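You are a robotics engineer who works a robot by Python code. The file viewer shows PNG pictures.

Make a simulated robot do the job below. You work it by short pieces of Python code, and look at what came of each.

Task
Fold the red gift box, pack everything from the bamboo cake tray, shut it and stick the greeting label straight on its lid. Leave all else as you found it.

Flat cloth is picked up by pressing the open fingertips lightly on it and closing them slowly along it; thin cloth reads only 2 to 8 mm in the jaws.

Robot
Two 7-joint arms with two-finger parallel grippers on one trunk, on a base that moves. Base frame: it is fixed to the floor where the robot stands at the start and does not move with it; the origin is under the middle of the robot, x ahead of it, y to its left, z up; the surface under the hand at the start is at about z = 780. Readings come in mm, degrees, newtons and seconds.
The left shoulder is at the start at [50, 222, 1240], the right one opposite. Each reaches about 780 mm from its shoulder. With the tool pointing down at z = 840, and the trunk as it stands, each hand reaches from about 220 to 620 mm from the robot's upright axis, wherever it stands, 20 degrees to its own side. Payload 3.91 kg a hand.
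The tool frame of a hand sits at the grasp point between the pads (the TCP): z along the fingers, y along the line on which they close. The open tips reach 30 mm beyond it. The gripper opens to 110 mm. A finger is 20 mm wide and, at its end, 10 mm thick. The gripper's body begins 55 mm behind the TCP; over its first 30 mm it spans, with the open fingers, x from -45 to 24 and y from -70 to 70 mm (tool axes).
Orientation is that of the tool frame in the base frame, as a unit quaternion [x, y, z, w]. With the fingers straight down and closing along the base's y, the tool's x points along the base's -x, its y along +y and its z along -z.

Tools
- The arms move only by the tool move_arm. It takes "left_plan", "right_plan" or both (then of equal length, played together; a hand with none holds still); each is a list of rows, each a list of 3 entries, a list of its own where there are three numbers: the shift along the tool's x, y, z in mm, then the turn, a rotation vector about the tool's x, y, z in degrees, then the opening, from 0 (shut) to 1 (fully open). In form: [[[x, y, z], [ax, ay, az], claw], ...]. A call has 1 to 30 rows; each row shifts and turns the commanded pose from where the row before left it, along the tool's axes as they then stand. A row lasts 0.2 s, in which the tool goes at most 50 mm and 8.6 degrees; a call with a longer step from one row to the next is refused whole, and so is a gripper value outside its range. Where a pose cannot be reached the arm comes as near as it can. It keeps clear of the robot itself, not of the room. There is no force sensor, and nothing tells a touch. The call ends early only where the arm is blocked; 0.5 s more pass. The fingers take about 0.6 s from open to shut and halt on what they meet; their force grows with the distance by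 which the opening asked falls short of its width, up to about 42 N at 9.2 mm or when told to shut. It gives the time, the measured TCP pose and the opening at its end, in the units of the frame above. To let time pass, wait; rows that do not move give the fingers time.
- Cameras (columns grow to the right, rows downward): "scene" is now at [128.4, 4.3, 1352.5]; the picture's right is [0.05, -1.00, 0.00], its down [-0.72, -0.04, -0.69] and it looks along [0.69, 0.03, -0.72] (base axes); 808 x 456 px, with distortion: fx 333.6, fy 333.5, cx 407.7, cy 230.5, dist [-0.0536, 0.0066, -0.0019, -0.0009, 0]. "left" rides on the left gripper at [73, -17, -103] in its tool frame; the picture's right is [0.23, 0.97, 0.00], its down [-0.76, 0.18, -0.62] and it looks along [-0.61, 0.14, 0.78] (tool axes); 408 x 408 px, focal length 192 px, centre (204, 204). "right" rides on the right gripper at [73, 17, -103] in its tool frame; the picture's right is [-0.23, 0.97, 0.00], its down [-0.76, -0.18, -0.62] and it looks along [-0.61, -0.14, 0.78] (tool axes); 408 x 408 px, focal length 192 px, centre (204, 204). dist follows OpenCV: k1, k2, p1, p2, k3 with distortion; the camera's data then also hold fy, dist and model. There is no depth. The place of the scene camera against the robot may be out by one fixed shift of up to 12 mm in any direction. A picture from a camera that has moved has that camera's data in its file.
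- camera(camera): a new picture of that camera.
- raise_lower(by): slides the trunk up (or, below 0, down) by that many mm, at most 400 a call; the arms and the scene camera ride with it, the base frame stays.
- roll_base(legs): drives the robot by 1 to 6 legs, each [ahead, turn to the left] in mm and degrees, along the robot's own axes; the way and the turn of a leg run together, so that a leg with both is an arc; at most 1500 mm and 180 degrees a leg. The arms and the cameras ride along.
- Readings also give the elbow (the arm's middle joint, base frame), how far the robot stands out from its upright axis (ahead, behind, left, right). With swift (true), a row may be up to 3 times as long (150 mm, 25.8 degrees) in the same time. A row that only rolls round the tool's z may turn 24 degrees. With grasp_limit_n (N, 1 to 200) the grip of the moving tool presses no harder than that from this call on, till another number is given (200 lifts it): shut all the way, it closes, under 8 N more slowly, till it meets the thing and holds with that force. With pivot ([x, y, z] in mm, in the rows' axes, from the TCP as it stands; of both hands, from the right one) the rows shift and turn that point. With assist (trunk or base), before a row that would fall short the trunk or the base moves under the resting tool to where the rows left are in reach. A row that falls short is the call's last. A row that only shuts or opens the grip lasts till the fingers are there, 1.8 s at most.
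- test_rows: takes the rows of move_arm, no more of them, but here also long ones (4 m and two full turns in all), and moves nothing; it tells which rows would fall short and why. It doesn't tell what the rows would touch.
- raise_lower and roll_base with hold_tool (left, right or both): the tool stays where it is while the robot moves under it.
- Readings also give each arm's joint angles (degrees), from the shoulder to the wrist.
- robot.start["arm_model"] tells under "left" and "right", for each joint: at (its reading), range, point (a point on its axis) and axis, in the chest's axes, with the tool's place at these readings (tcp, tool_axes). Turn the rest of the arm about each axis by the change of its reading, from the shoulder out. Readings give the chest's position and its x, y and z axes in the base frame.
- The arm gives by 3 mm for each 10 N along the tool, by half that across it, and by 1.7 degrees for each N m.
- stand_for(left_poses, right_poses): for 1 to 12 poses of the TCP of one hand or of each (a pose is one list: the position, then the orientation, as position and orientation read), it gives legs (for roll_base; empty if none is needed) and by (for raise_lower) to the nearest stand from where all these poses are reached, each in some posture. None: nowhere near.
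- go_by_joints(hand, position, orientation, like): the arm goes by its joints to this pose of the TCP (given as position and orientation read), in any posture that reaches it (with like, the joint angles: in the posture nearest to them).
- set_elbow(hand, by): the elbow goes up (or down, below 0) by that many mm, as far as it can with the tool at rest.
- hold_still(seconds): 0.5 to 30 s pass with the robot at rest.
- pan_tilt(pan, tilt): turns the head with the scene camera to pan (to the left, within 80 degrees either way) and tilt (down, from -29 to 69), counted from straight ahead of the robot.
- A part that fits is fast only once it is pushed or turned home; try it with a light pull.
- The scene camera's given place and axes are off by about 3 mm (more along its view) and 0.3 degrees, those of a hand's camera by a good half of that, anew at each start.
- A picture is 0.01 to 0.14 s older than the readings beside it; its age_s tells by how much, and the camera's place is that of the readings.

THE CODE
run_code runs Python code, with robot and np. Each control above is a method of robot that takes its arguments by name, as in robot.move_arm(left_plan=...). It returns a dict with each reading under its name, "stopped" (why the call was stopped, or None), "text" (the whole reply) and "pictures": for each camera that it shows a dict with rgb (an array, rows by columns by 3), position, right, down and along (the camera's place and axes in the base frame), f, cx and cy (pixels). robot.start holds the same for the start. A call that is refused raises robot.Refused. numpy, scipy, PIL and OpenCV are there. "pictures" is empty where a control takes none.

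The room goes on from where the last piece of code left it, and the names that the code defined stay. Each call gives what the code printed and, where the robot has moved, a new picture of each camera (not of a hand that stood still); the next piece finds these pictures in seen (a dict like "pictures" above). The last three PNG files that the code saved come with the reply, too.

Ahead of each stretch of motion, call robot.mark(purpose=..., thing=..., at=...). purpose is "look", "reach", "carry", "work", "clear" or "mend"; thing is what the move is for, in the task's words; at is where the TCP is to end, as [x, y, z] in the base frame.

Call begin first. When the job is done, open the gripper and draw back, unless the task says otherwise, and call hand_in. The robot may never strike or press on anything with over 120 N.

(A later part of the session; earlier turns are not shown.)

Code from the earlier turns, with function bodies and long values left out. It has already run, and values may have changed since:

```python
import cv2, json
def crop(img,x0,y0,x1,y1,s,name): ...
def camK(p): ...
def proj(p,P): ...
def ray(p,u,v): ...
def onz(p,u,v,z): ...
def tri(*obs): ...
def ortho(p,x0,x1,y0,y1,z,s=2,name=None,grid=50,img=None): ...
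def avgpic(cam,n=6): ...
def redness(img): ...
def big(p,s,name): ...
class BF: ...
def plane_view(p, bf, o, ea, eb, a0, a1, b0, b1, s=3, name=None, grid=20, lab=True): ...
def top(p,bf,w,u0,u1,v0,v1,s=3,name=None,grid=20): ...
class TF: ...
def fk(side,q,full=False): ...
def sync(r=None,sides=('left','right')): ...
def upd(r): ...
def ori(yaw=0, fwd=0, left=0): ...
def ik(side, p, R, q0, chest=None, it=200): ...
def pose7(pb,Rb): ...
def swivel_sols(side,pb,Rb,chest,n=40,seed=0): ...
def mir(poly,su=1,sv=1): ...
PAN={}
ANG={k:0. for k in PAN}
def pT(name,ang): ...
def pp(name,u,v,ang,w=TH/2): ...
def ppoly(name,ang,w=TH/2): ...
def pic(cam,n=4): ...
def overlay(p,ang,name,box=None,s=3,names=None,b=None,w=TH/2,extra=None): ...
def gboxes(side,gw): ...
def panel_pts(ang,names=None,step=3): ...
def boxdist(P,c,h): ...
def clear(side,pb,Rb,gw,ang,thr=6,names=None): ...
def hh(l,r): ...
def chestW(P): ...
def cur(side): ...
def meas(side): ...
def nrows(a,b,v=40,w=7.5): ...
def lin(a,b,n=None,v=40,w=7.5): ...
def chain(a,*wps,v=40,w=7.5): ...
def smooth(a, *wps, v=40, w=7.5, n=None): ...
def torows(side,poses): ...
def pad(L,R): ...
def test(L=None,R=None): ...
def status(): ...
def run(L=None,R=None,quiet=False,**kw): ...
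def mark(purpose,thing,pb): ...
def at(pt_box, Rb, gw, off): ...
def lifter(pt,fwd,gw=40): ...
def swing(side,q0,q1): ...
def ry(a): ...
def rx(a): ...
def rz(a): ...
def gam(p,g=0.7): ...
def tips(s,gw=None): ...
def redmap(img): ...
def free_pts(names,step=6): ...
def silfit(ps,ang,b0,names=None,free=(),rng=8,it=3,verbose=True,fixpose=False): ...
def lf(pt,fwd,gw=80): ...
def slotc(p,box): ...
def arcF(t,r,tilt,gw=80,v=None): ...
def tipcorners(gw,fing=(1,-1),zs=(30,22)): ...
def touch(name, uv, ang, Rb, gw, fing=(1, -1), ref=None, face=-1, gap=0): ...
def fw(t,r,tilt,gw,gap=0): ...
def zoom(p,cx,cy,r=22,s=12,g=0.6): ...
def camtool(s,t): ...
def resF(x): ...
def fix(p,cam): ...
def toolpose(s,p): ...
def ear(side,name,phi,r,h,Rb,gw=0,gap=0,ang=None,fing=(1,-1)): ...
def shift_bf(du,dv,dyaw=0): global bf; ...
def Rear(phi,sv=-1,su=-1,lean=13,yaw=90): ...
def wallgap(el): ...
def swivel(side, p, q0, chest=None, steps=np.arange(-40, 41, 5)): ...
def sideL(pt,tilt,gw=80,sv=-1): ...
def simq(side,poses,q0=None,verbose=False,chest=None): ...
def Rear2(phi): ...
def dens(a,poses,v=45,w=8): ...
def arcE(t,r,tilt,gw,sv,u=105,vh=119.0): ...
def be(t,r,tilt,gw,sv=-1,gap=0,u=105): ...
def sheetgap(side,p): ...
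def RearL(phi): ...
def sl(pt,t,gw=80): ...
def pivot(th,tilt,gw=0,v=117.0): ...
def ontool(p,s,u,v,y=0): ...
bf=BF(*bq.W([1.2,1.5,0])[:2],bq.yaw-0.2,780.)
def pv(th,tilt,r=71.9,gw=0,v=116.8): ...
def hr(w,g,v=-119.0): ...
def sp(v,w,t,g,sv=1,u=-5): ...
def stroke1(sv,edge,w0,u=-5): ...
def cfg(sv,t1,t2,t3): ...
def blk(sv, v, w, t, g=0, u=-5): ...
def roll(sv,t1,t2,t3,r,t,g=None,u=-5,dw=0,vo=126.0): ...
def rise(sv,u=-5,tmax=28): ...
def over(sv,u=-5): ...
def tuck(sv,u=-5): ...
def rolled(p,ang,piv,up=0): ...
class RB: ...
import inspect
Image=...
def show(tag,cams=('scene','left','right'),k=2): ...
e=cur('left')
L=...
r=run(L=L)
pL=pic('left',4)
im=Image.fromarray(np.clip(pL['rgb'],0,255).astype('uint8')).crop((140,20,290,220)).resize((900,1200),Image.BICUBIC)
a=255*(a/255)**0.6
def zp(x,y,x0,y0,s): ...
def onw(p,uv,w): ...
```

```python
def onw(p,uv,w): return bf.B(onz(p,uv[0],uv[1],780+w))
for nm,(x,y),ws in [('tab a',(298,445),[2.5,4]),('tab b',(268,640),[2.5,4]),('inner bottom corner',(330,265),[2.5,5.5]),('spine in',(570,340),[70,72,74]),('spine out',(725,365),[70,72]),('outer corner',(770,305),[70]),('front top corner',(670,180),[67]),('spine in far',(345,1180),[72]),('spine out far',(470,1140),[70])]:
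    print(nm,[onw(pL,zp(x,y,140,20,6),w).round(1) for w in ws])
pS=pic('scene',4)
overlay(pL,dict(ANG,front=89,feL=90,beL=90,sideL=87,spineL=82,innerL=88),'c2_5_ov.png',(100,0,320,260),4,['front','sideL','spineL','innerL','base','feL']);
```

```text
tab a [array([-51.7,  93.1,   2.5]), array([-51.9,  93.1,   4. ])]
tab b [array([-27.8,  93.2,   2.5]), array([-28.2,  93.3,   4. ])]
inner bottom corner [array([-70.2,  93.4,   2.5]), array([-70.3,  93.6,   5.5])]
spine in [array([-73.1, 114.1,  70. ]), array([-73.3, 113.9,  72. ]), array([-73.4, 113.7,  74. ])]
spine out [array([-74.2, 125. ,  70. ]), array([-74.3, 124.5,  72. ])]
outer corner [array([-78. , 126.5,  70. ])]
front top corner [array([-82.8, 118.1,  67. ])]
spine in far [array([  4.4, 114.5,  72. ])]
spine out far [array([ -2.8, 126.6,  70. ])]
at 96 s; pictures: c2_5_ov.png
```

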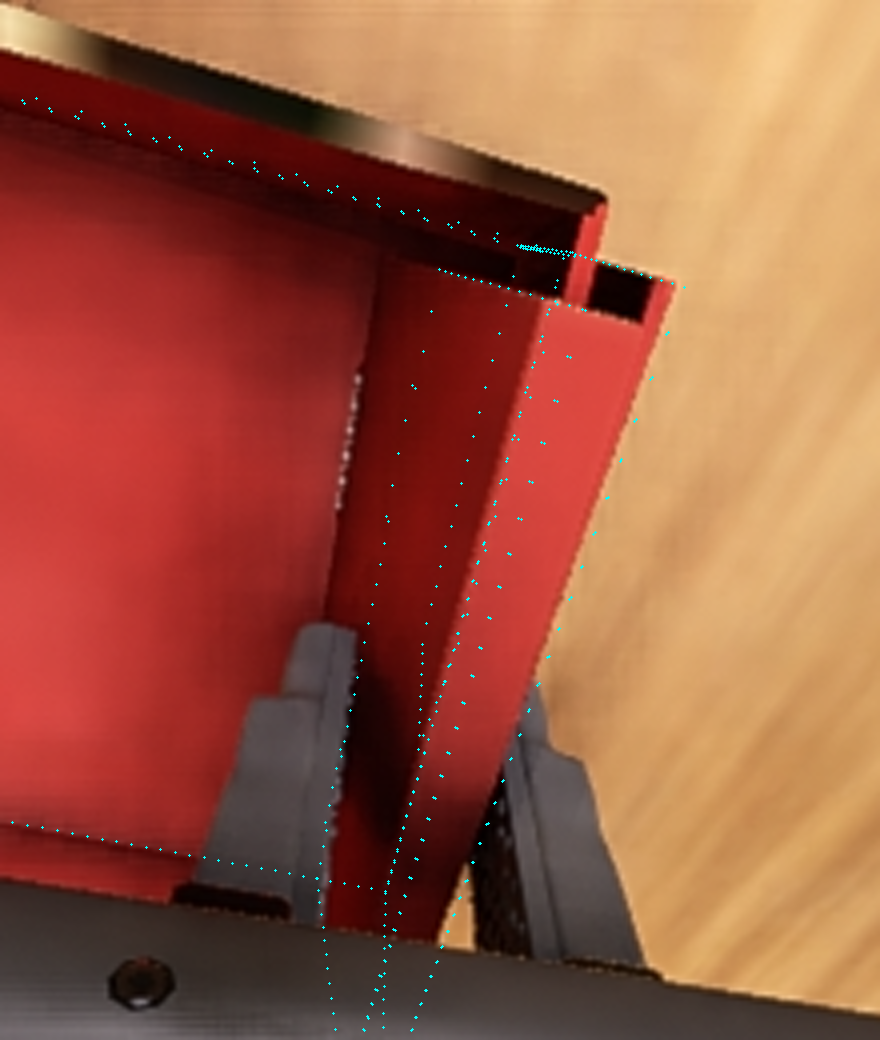

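```python
e=cur('left')
L=[(np.array([-5,v,w]),e[1],26.0) for v,w in [(122.5,63.3),(126,64.2),(129.5,65.0),(132.5,65.6),(134.5,66.0)]]
mark('work','red gift box: push left inner wall out against the ears',L[-1][0])
r=run(L=L,grasp_limit_n=200)
print(r['text'][:120])
show('c2_6',('left','scene'))
```

```text
left meas [ -7.  129.9  64.6] err [-2.  -4.6 -1.4] rot [-1.1 -0.2 -0.3] w 27.2 q [  83.   35. -122.  103. -106.   56.  -99.] elbow [ 581.  430. 1194.]
right meas [  16.6 -112.9   33.4] err [-1.2  6.1  6.9] rot [ 0.5 -0.2  0.3] w 2.4 q [ 19.   8. -34.  90.  13. -92.  27.] elbow [ 396. -185.  962.]
clock 97.4 chest [252.1, 78.1, 1237.0]
clock: 97.4
left_position: [646.2, 196.1, 844.6]
left_orientation: [-0.015, 1.0, -0.01, 0.002]
left_width: 27.2
left_joi
at 97 s; pictures: scene, left, c2_6_left.png, c2_6_scene.png
```

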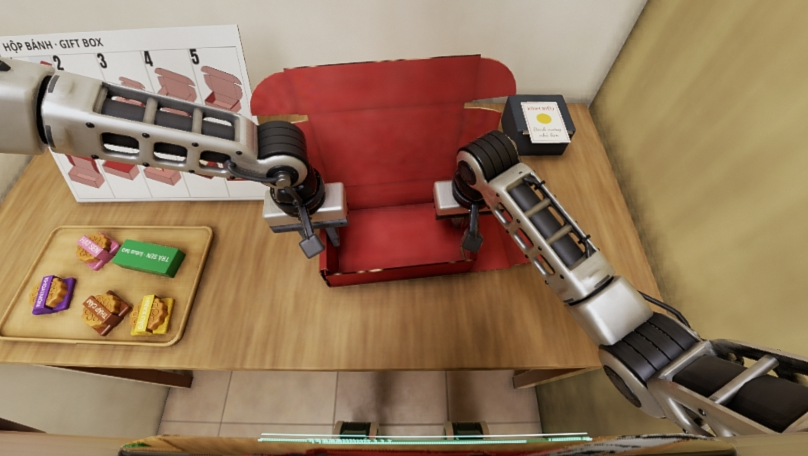

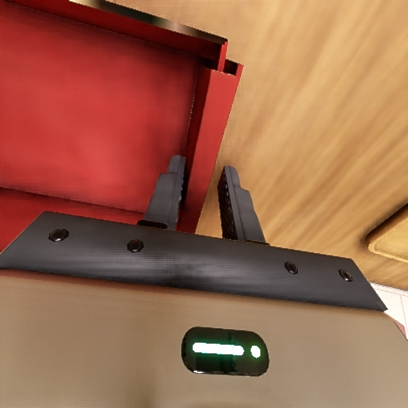

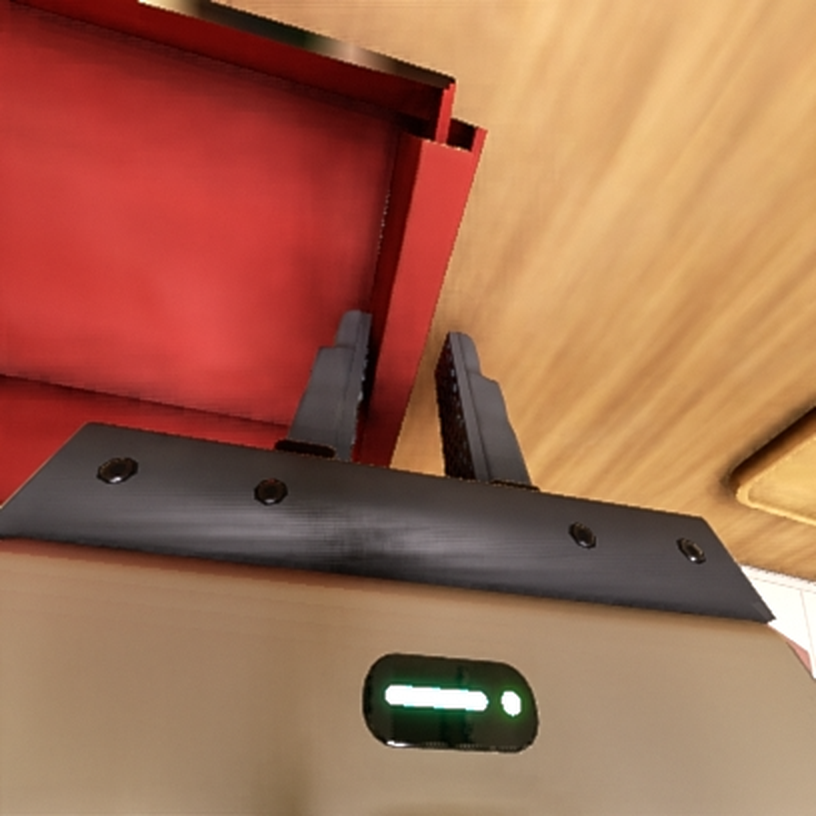

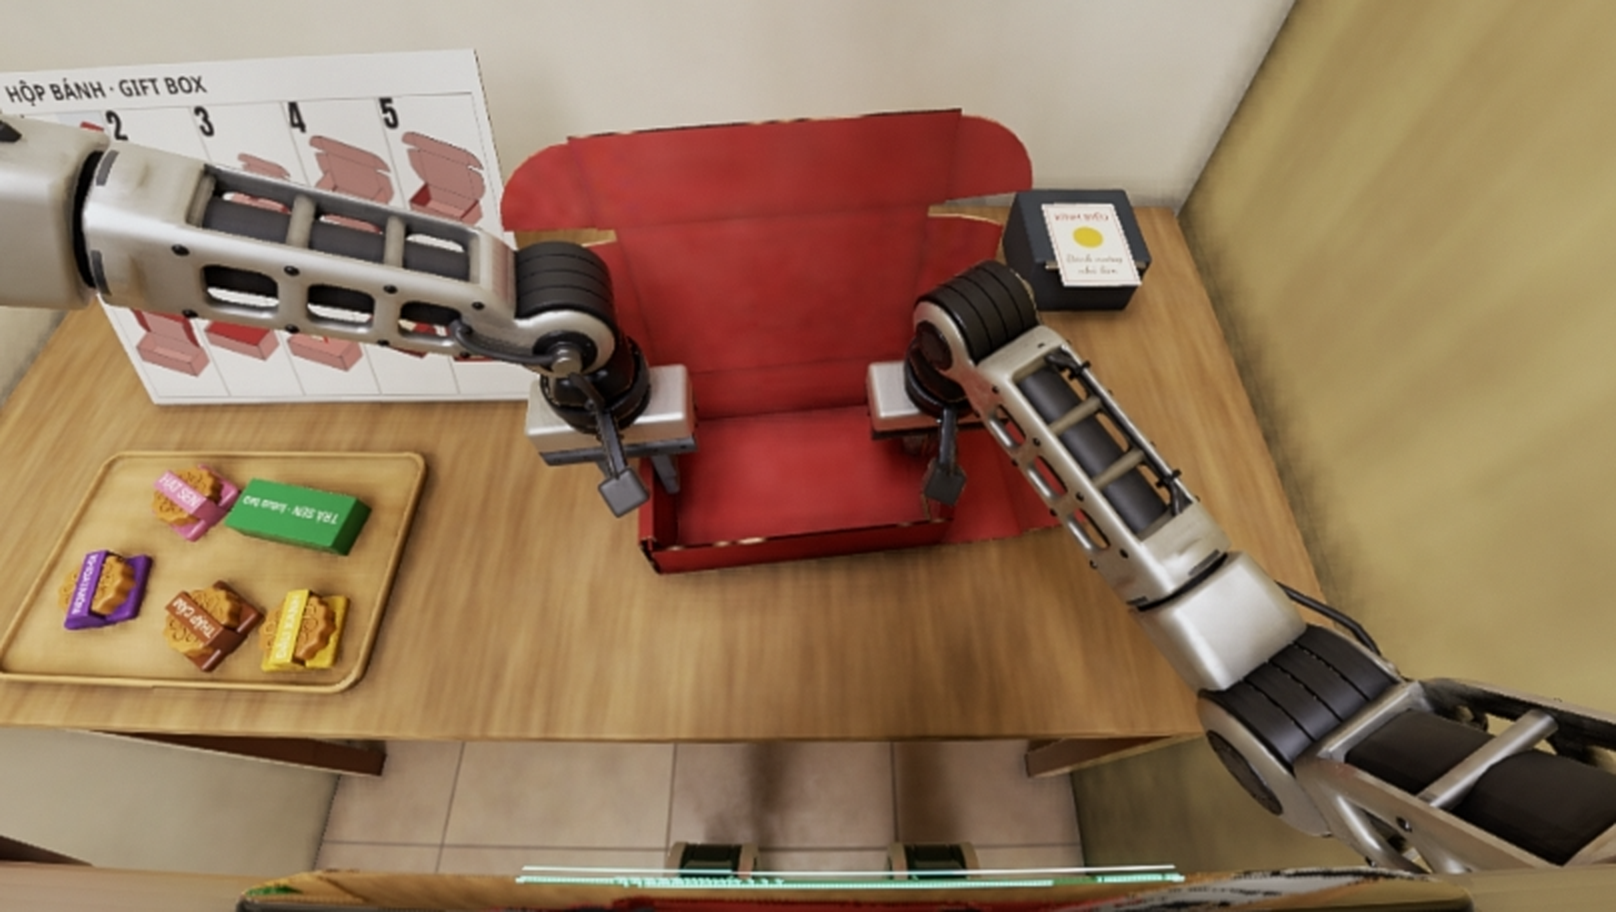

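```python
def zoom(p,x0,y0,x1,y1,s,name,g=0.6):
    a=cv2.resize(np.clip(p['rgb'][y0:y1,x0:x1],0,255).astype('uint8'),None,fx=s,fy=s,interpolation=cv2.INTER_CUBIC).astype(float)
    Image.fromarray((255*(a/255)**g).astype('uint8')).save(name)
pL=pic('left',6); pR=pic('right',4); pS=pic('scene',4)
zoom(pL,140,20,290,220,6,'c2_7_zoom.png')
zoom(pR,120,0,330,200,5,'c2_7_zoomR.png')
b2,a2=silfit([pS],dict(ANG,front=85),bf,['front','lid','tuck','teL','teR','dustL','dustR','innerR','sideR'],['front','back'])
```

```text
fit [657.99  70.3    2.15  68.92  87.22] n [129] mad 0.47
at 97 s; pictures: c2_7_zoom.png, c2_7_zoomR.png
```

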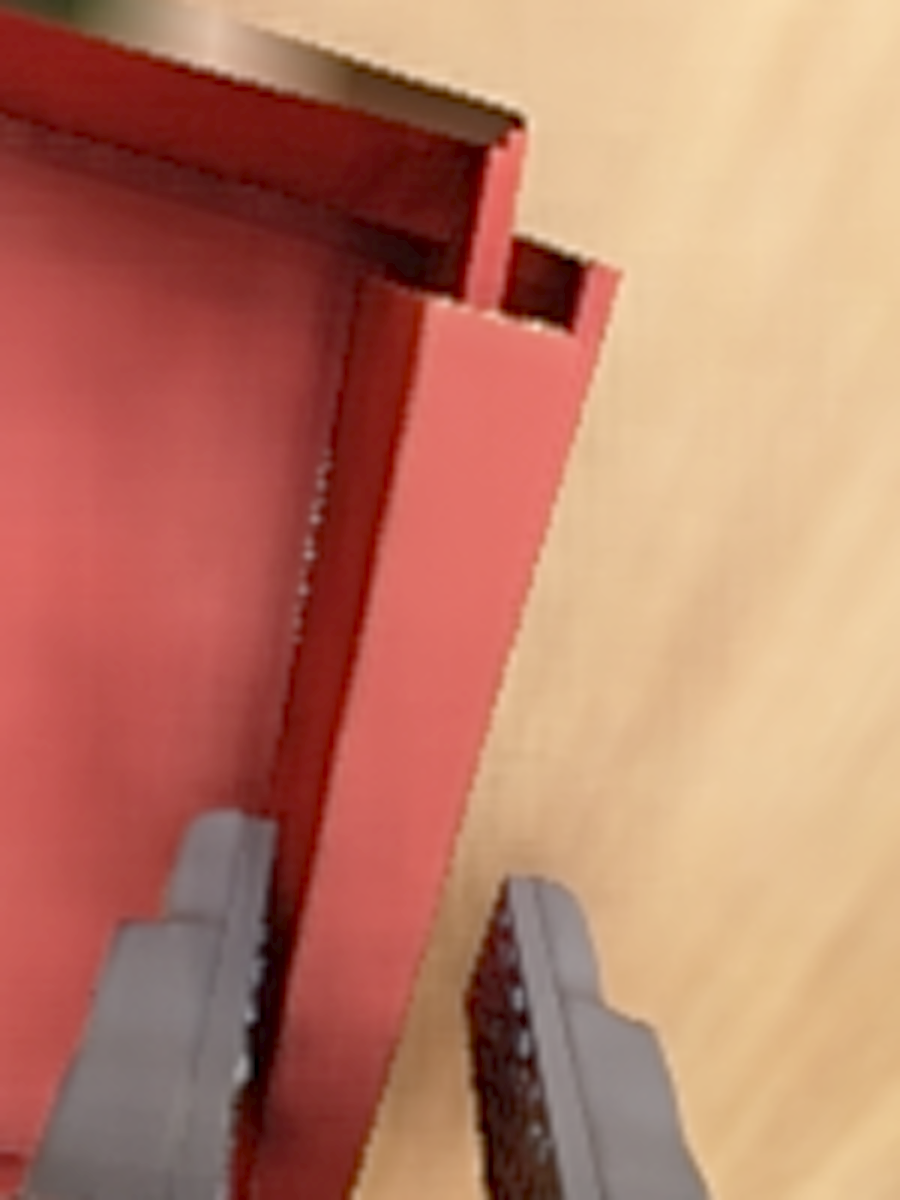

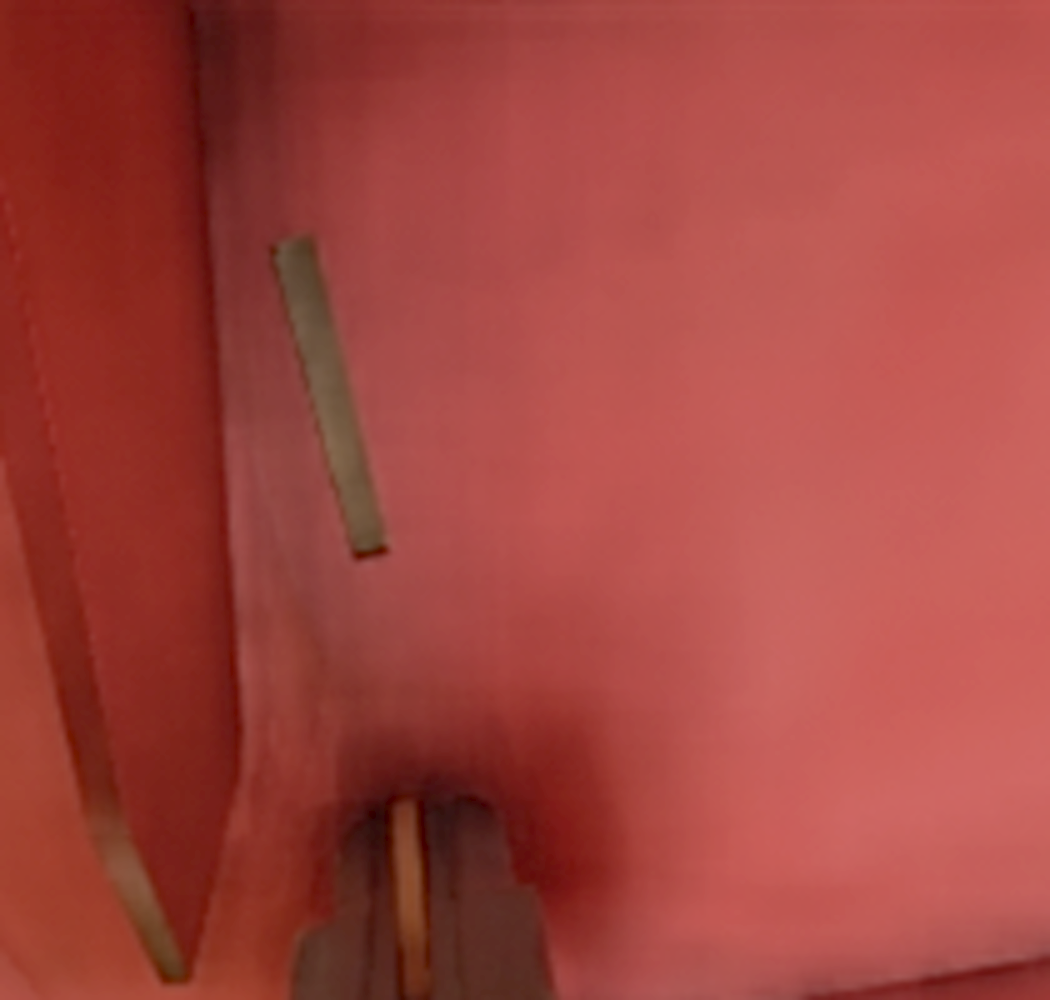

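```python
for nm,(x,y),ws in [('tab a',(325,460),[2.5,4]),('tab b',(295,640),[2.5,4]),('inner bottom corner',(360,275),[2.5,5.5]),('spine in',(425,300),[70,72,74]),('spine out',(573,333),[70,72]),('outer corner',(622,272),[70]),('front top corner',(527,125),[67]),('spine in far',(255,1180),[73]),('spine out far',(360,1180),[70])]:
    print(nm,[onw(pL,zp(x,y,140,20,6),w).round(1) for w in ws])
for xy in [(272,247),(312,236),(353,558),(388,550)]: print(onw(pR,zp(*xy,120,0,5),2.5).round(1))
```

```text
tab a [array([-50.5, 111.2,   2.5]), array([-50.8, 111.2,   4. ])]
tab b [array([-28.1, 111.3,   2.5]), array([-28.6, 111.4,   4. ])]
inner bottom corner [array([-70. , 111.5,   2.5]), array([-70.1, 111.6,   5.5])]
spine in [array([-73.3, 118. ,  70. ]), array([-73.4, 117.9,  72. ]), array([-73.5, 117.9,  74. ])]
spine out [array([-73.7, 128.4,  70. ]), array([-73.8, 128.2,  72. ])]
outer corner [array([-77.7, 130.5,  70. ])]
front top corner [array([-83.7, 122.2,  67. ])]
spine in far [array([  7.3, 119. ,  73. ])]
spine out far [array([  7.2, 130.6,  70. ])]
[ -55.9 -111.9    2.5]
[ -55.8 -107.7    2.5]
[ -24.6 -112.2    2.5]
[ -24.5 -107.8    2.5]
at 97 s; pictures: none, as the robot has not moved
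```

```python
def tipP(v,w,tilt,g,sv=1,u=-5):  # inner pad's tip at (v,w); tilt>0 = tips outward
    return at([u,sv*v,w],ori(0,0,sv*tilt),g,[0,-sv*g/2,30])
print(cur('left')[0], tipP(121.5,36,0,26)[0])
L=[tipP(v,w,t,26) for v,w,t in [(125,36.2,1.2),(128.5,36.4,2.4),(131.5,36.4,3.5),(132,34,3.5),(132,31,3.5),(132,28,3.5)]]
mark('work','red gift box: press left tabs into their slots',L[-1][0])
r=run(L=L)
print(r['text'][:120])
pL=pic('left',6); zoom(pL,140,20,290,220,6,'c2_8_zoom.png'); pR=pic('right',4)
show('c2_8',('right',))
```

```text
[ -5.  134.5  66. ] [ -5.  134.5  66. ]
left meas [ -6.5 132.9  62. ] err [ -1.5 -10.3   3.3] rot [-1.9 -0.2 -0.4] w 27.6 q [  83.   34. -122.  102. -106.   58.  -99.] elbow [ 588.  425. 1197.]
right meas [  18.8 -111.    33.7] err [1.  8.  7.2] rot [ 0.2 -0.2  0.5] w 2.4 q [ 19.   8. -34.  89.  13. -92.  27.] elbow [ 398. -185.  966.]
clock 98.8 chest [251.6, 78.1, 1237.3]
clock: 98.8
left_position: [646.6, 199.1, 842.0]
left_orientation: [-0.014, 1.0, 0.014, 0.002]
left_width: 27.6
left_joi
at 99 s; pictures: scene, left, c2_8_zoom.png, c2_8_right.png
```

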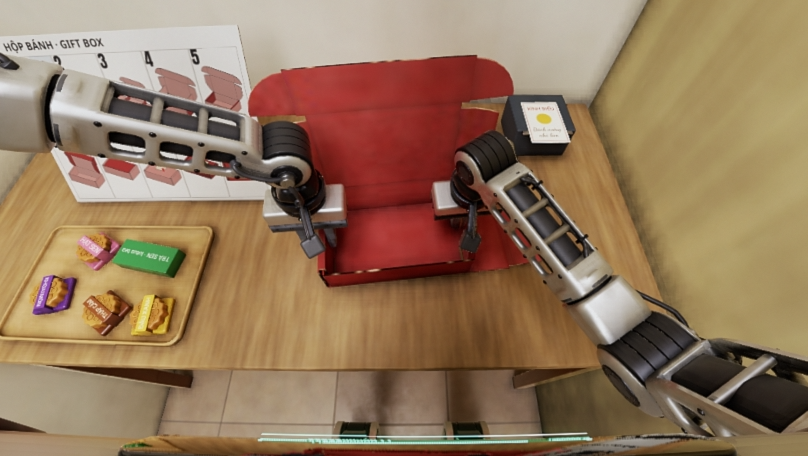

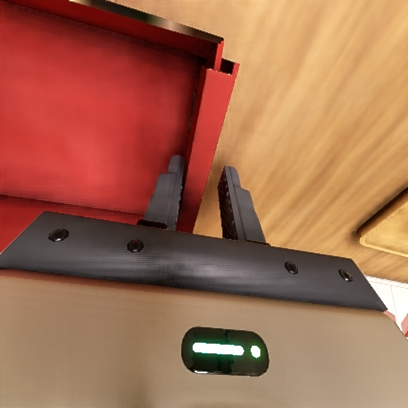

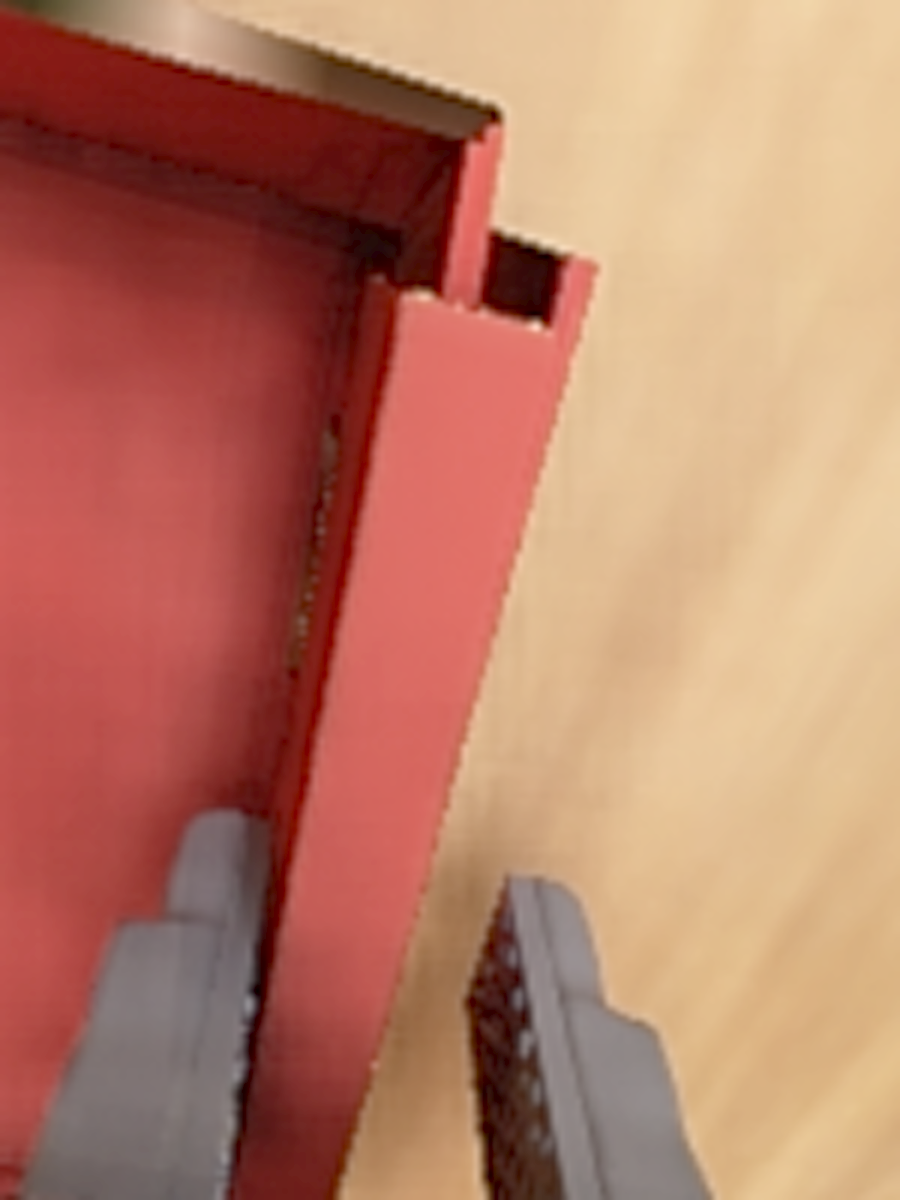

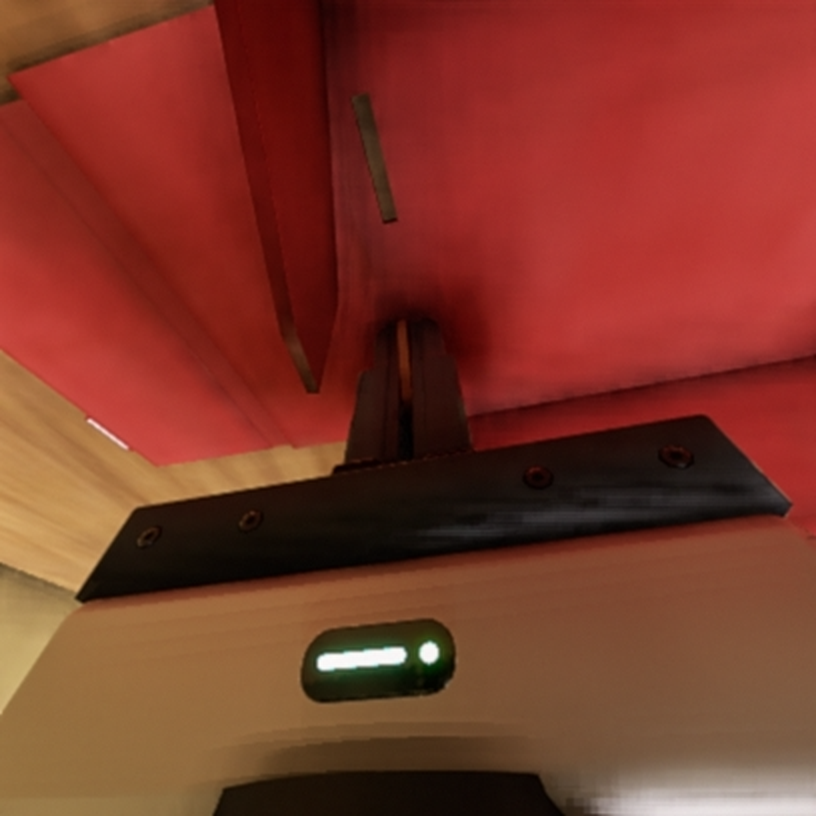

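```python
print(r['text']); print([k for k in r])
for nm,(x,y),ws in [('slot a',(328,428),[2.5]),('slot b',(288,668),[2.5]),('tab a',(332,460),[2.5]),('inner bottom corner',(368,282),[2.5,5.5]),('spine in',(400,292),[70,72,74]),('spine out',(550,330),[70,72]),('outer corner',(598,265),[70]),('front top corner',(502,115),[67]),('spine in far',(238,1180),[71]),('spine out far',(350,1180),[70])]:
    print(nm,[onw(pL,zp(x,y,140,20,6),w).round(1) for w in ws])
pS=pic('scene',6); zoom(pS,300,190,400,300,9,'c2_9_zoomS.png')
```

```text
clock: 98.8
left_position: [646.6, 199.1, 842.0]
left_orientation: [-0.014, 1.0, 0.014, 0.002]
left_width: 27.6
left_joint angles: [83.1, 33.5, -122.5, 102.2, -105.8, 57.8, -98.6]
left_elbow: [587.5, 425.4, 1196.8]
right_position: [680.4, -43.7, 813.7]
right_orientation: [-0.022, 0.996, 0.004, 0.089]
right_width: 2.4
right_joint angles: [19.4, 7.5, -34.4, 89.4, 12.7, -92.0, 27.1]
right_elbow: [398.1, -185.1, 965.5]
left joints allow a turn about the tool's z of: [70.0, -280.0]
trunk travel left (down, up): [-481.0, 1.0]
robot x, y, heading: [251.2, 77.4, -4.7]
stands out: [470.0, 293.0, 444.0, 315.0]
chest position: [251.6, 78.1, 1237.3]
chest axes: [[0.9968, -0.0801, 0.0016], [0.0801, 0.9968, 0.0002], [-0.0016, -0.0001, 1.0]]
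head pan, tilt: [0.1, 60.1]
['stopped', 'text', 'clock', 'left_position', 'left_orientation', 'left_width', 'left_joint angles', 'left_elbow', 'right_position', 'right_orientation', 'right_width', 'right_joint angles', 'right_elbow', "left joints allow a turn about the tool's z of", 'trunk travel left (down, up)', 'robot x, y, heading', 'stands out', 'chest position', 'chest axes', 'head pan, tilt', 'pictures']
slot a [array([-54.4, 117.8,   2.5])]
slot b [array([-25.1, 117.8,   2.5])]
tab a [array([-51.1, 118.9,   2.5])]
inner bottom corner [array([-69.6, 119.5,   2.5]), array([-69.7, 119.4,   5.5])]
spine in [array([-73.2, 119.9,  70. ]), array([-73.3, 119.8,  72. ]), array([-73.4, 119.7,  74. ])]
spine out [array([-73.4, 130.3,  70. ]), array([-73.5, 130. ,  72. ])]
outer corner [array([-77.5, 132.3,  70. ])]
front top corner [array([-83.4, 124.3,  67. ])]
spine in far [array([  7.1, 120.6,  71. ])]
spine out far [array([  5.6, 132.7,  70. ])]
at 99 s; pictures: c2_9_zoomS.png
```

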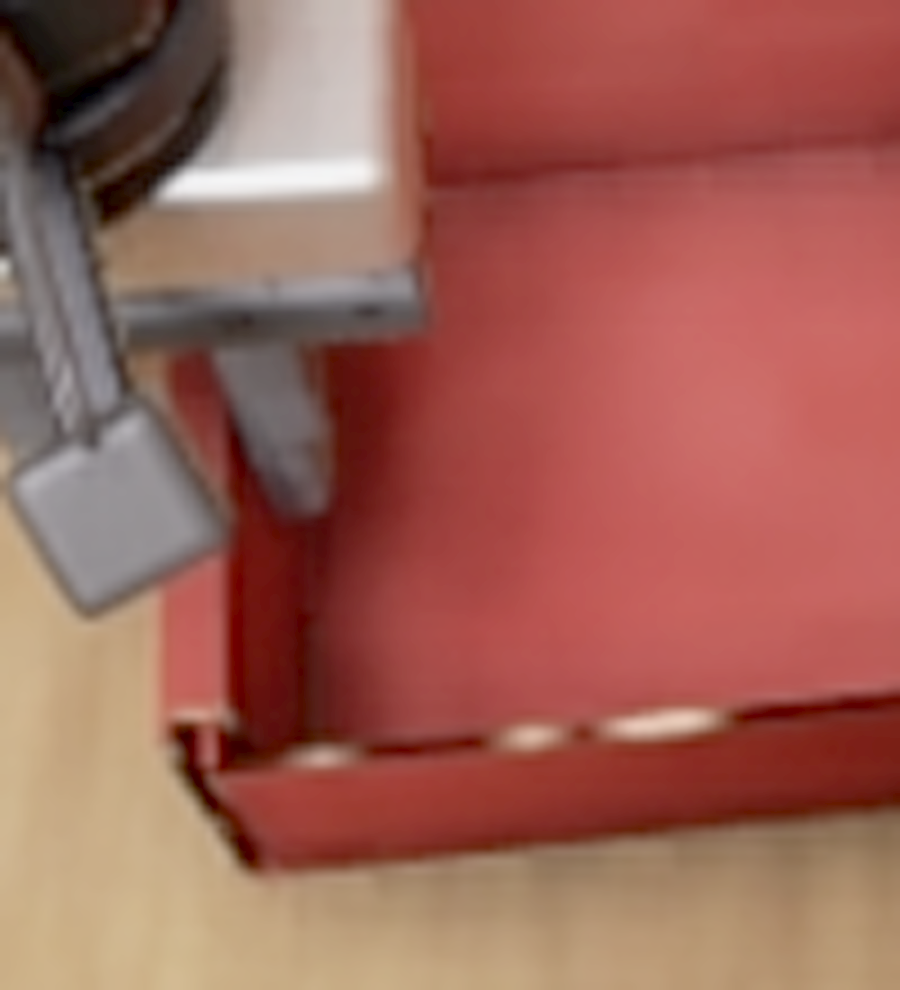

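```python
L=[tipP(v,w,t,26) for v,w,t in [(132,25,3.5),(132,23,3.5)]]
mark('work','red gift box: press left inner wall home',L[-1][0])
r=run(L=L)
pL=pic('left',6); zoom(pL,140,20,290,220,6,'c2_10_zoom.png')
```

```text
left meas [ -7.5 133.9  59.3] err [-2.5 -9.2  5.6] rot [-1.9 -0.4 -0.3] w 27.6 q [  83.   33. -123.  102. -106.   58.  -98.] elbow [ 586.  425. 1194.]
right meas [  18.8 -111.    33.7] err [1.  8.  7.2] rot [ 0.2 -0.2  0.5] w 2.4 q [ 19.   8. -34.  89.  13. -92.  27.] elbow [ 398. -185.  966.]
clock 99.6 chest [251.5, 78.1, 1237.1]
at 100 s; pictures: scene, left, c2_10_zoom.png
```

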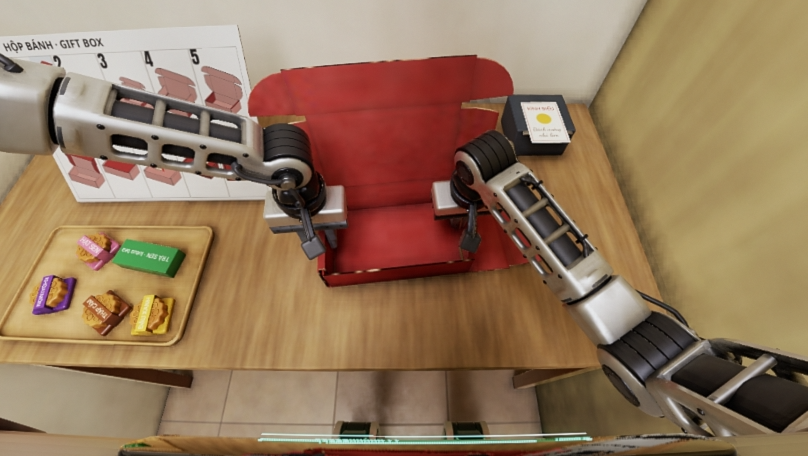

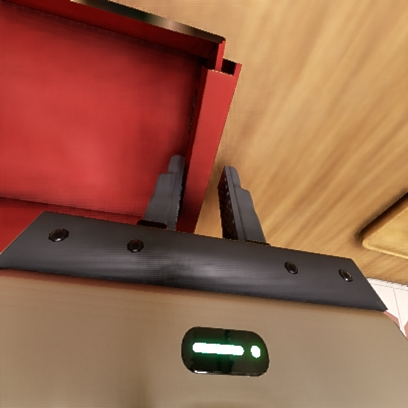

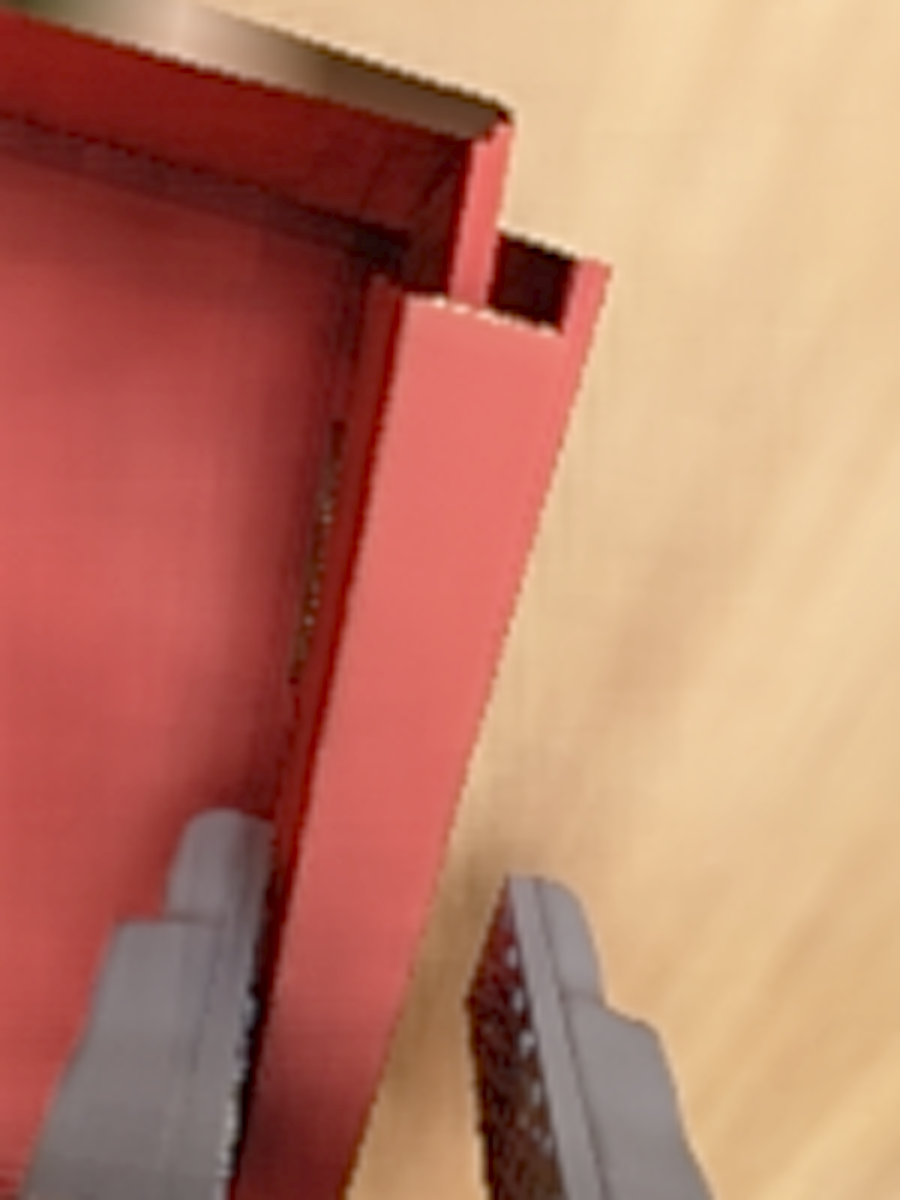

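```python
R0=ori(0,0,0)
L=[tipP(124,27,2,26),tipP(118,28.5,1,26),(np.array([-5,125.0,58]),R0,24)]
mark('reach','red gift box: hold by its left wall',L[-1][0])
r=run(L=L)
pL=pic('left',6); zoom(pL,120,20,290,220,6,'c2_11_zoom.png'); pR=pic('right',4); zoom(pR,120,0,330,200,5,'c2_11_zoomR.png')
```

```text
left meas [ -5.9 125.3  57. ] err [-0.9  0.3 -1. ] rot [-0.1 -0.1  0.1] w 24.0 q [  82.   33. -122.  101. -106.   56.  -98.] elbow [ 587.  419. 1191.]
right meas [  18.5 -113.2   33.3] err [0.7 5.8 6.8] rot [ 0.3 -0.1  0.3] w 2.4 q [ 19.   8. -34.  90.  13. -92.  27.] elbow [ 395. -186.  963.]
clock 101.3 chest [252.0, 77.7, 1237.5]
at 101 s; pictures: scene, left, c2_11_zoom.png, c2_11_zoomR.png
```

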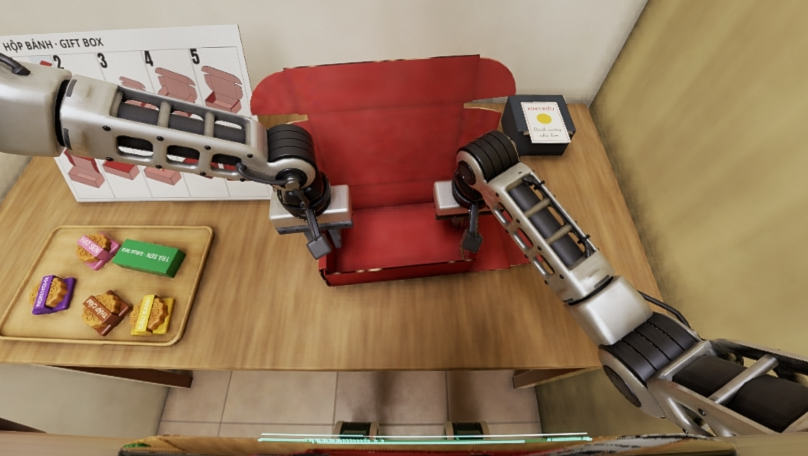

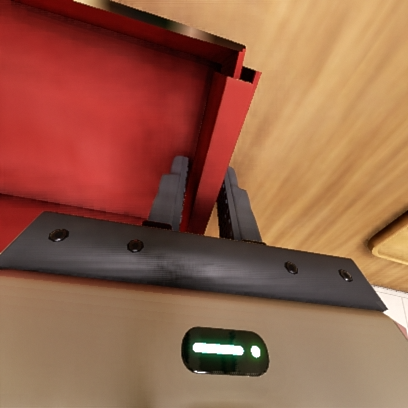

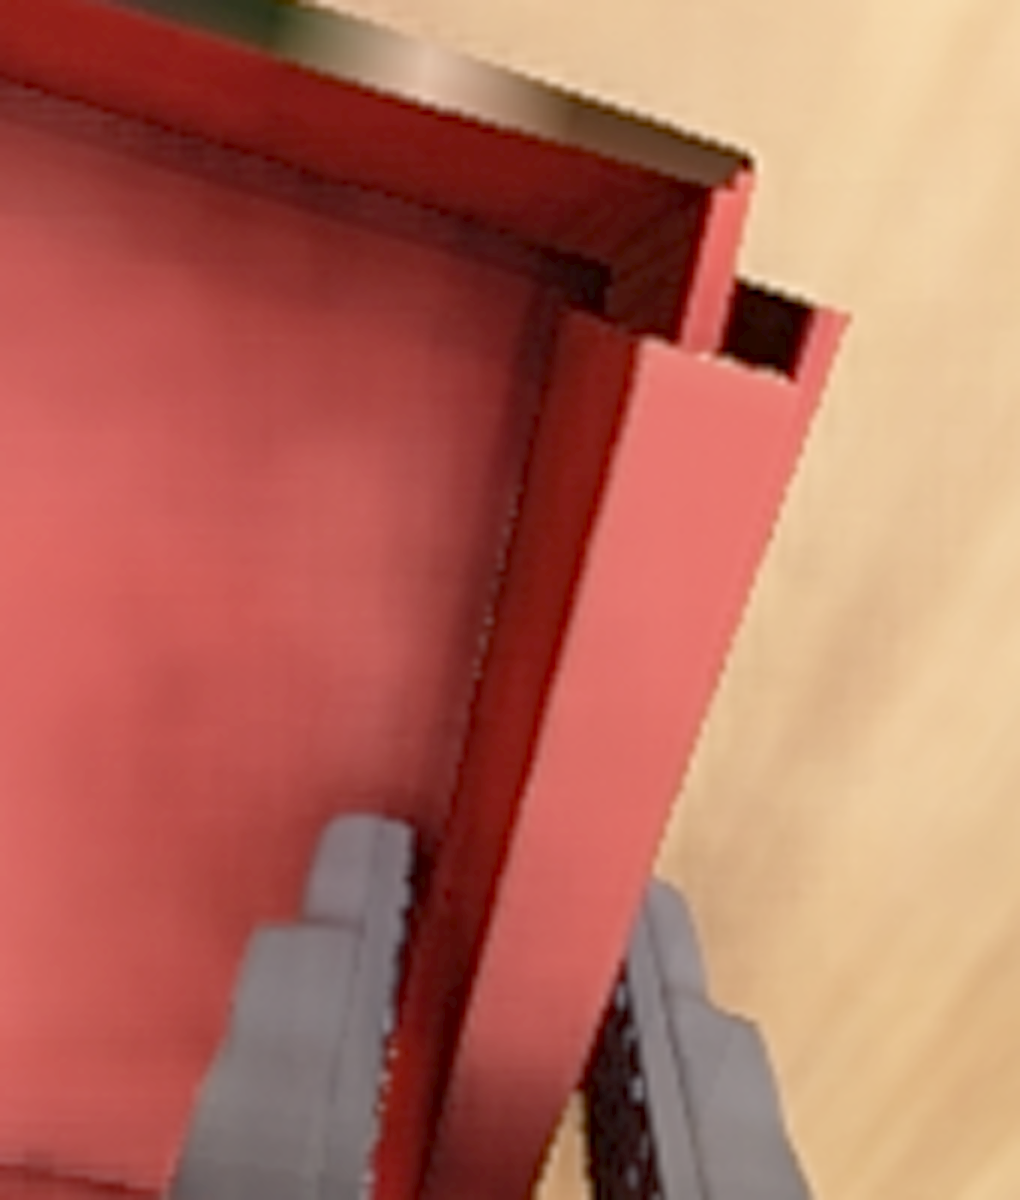

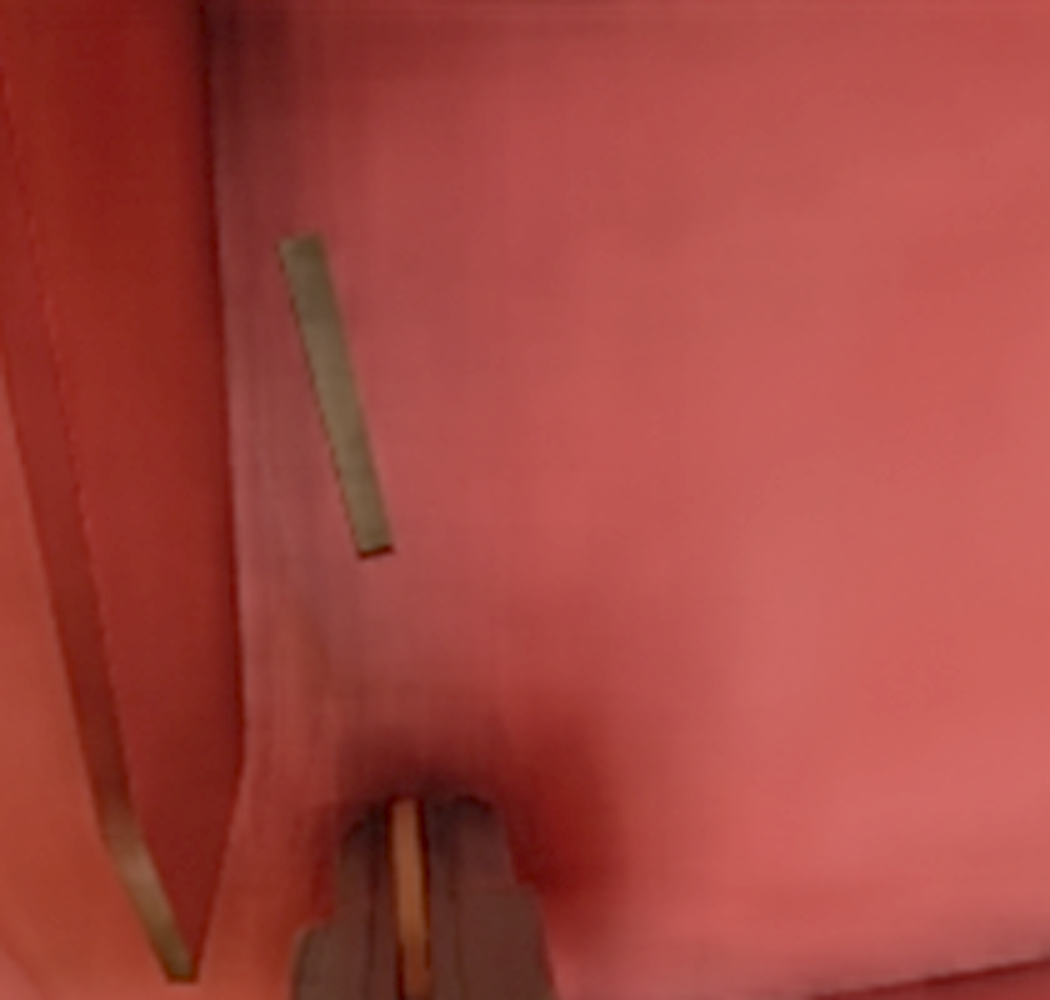

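```python
for nm,(x,y),ws in [('tab a',(517,490),[2.5]),('tab b',(478,675),[2.5]),('inner bottom corner',(560,305),[2.5,5.5]),('spine in',(640,340),[71]),('spine out',(795,382),[71]),('outer corner',(850,316),[70]),('front top corner',(752,163),[67]),('spine in far',(425,1190),[71]),('spine out far',(535,1190),[70])]:
    print(nm,[onw(pL,zp(x,y,120,20,6),w).round(1) for w in ws])
for xy in [(279,243),(319,232),(359,558),(394,550)]: print(onw(pR,zp(*xy,120,0,5),2.5).round(1))
```

```text
tab a [array([-49.5, 116.6,   2.5])]
tab b [array([-26.9, 116.7,   2.5])]
inner bottom corner [array([-68.5, 117. ,   2.5]), array([-68.7, 116.8,   5.5])]
spine in [array([-71.6, 119. ,  71. ])]
spine out [array([-71.7, 129.4,  71. ])]
outer corner [array([-75.8, 131.6,  70. ])]
front top corner [array([-81.6, 123.4,  67. ])]
spine in far [array([  2.9, 119.3,  71. ])]
spine out far [array([  1.2, 130.5,  70. ])]
[ -55.6 -111.8    2.5]
[ -55.5 -107.7    2.5]
[ -24.  -112.2    2.5]
[ -24.  -107.8    2.5]
at 101 s; pictures: none, as the robot has not moved
```

```python
shift_bf(0.8,4.8,-0.1)
ANG.update(front=85,feL=90,beL=90,sideL=90,spineL=90,innerL=90,feR=80,beR=85,back=86)
cR=cur('right'); mR=meas('right'); print(cR[0],mR[0],cur('left')[0])
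rel=(np.array([mR[0][0],mR[0][1],35.0]),cR[1],0)
op=(rel[0]+[0,0,2],cR[1],14)
A=(np.array([12,-120,106.]),ori(0,5,0),14)
B=(np.array([0,-215,108.]),ori(0,0,10),0)
C=blk(-1,287,50,22); D=blk(-1,283,11,25); E=blk(-1,259,11,25)
Rp=[rel,op,op]+smooth(op,A,B,C,D,v=35)
print(len(Rp))
for p in Rp: print(p[0].round(),round(p[2]),clear('right',p[0],p[1],p[2],ANG,5))
o=simq('right',Rp+[E]+[p for p,c in rise(-1)+over(-1)+tuck(-1)])
print([x[0].round().tolist() for x in o[-20::3]])
```

```text
[  17.20660044 -123.77015734   26.54423259] [  17.88679586 -118.01625866   33.3       ] [ -6.00977964 120.18969402  58.        ]
13
[  18. -118.   35.] 0 [('base', 'f+1', 1.2), ('base', 'f-1', 1.2), ('beR', 'f+1', 1.2), ('beR', 'F+1', 1.8), ('beR', 'f-1', -5.5), ('beR', 'F-1', -6.0), ('sideR', 'f-1', 1.2), ('table', 'f+1', 3.7), ('table', 'f-1', 3.7)]
[  18. -118.   37.] 14 [('base', 'f+1', 3.2), ('base', 'f-1', 3.3), ('beR', 'f-1', 1.1), ('beR', 'F-1', 1.0), ('sideR', 'f-1', 3.3)]
[  18. -118.   37.] 14 [('base', 'f+1', 3.2), ('base', 'f-1', 3.3), ('beR', 'f-1', 1.1), ('beR', 'F-1', 1.0), ('sideR', 'f-1', 3.3)]
[  16. -118.   78.] 14 [('beR', 'f-1', 1.4)]
[  13. -120.  104.] 14 []
[   9. -130.  107.] 11 []
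[   5. -162.  108.] 6 []
[   1. -201.  108.] 2 []
[  -1. -234.  107.] 0 []
[  -3. -271.   98.] 0 []
[  -5. -300.   85.] 0 []
[  -5. -307.   67.] 0 []
[  -5. -305.   34.] 0 [('table', 'f-1', 2.5)]
right wallgap [150, 150, 150, 152, 155, 149, 129, 107, 89, 71, 59, 58, 65, 75, 75, 77, 83, 93, 103, 111, 121, 132, 139, 146, 151, 153, 153, 154, 154, 154, 153, 153] maxerr 0.0 qmin [  18.    6.  -34.   76.   13. -112.   -7.] qmax [ 25.  24.  -3. 101.  49. -93.  28.] end [  22.    7.  -33.   90.   18. -104.   28.]
[[19.0, 23.0, -3.0, 76.0, 47.0, -98.0, -7.0], [18.0, 20.0, -4.0, 86.0, 47.0, -103.0, 2.0], [20.0, 15.0, -6.0, 96.0, 48.0, -111.0, 13.0], [21.0, 10.0, -14.0, 101.0, 40.0, -112.0, 22.0], [21.0, 7.0, -23.0, 97.0, 31.0, -107.0, 25.0], [21.0, 6.0, -29.0, 92.0, 23.0, -104.0, 26.0], [22.0, 7.0, -33.0, 90.0, 18.0, -104.0, 27.0]]
at 101 s; pictures: none, as the robot has not moved
```

```python
holdL=(np.array([-6,119.9,58.0]),ori(0,0,0),3.0)
mark('reach','red gift box: hold by its left wall',holdL[0])
run(L=[holdL,holdL,holdL],grasp_limit_n=30)
n=len(Rp)
Lp=[holdL]*(n-4)+[rolled(holdL,-a,[0,126,0],0.3) for a in (1.3,2.7,4.2,5.5)]
test(Lp,Rp)
mark('reach','red gift box: right side flap',D[0])
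run(L=Lp,R=Rp)
show('c2_12',('scene','right'))
```

```text
left meas [ -7.3 120.   57.4] err [-1.3  0.1 -0.6] rot [-0.2 -0.1 -0.1] w 12.6 q [  82.   33. -122.  101. -106.   56.  -98.] elbow [ 586.  419. 1188.]
right meas [  16.7 -118.8   33.8] err [-0.5  5.   7.3] rot [ 0.3 -0.1  0.2] w 2.4 q [ 19.   8. -34.  90.  13. -92.  27.] elbow [ 395. -186.  963.]
clock 101.9 chest [252.0, 77.7, 1237.5]
test 13 rows: every row is in reach
left meas [ -7.1 124.1  57.7] err [-1.1 -1.3 -0.9] rot [ 0.2  0.2 -0.2] w 12.1 q [  81.   37. -121.  102. -106.   52. -102.] elbow [ 576.  442. 1187.]
right meas [  -5.4 -303.    32.6] err [-0.4  1.7 -1.4] rot [-0.   0.   0.2] w 0.1 q [ 19.  28. -11.  76.  55. -93.  -3.] elbow [ 382. -295.  993.]
clock 105.7 chest [252.9, 77.4, 1239.4]
at 106 s; pictures: scene, right, left, c2_12_scene.png, c2_12_right.png
```

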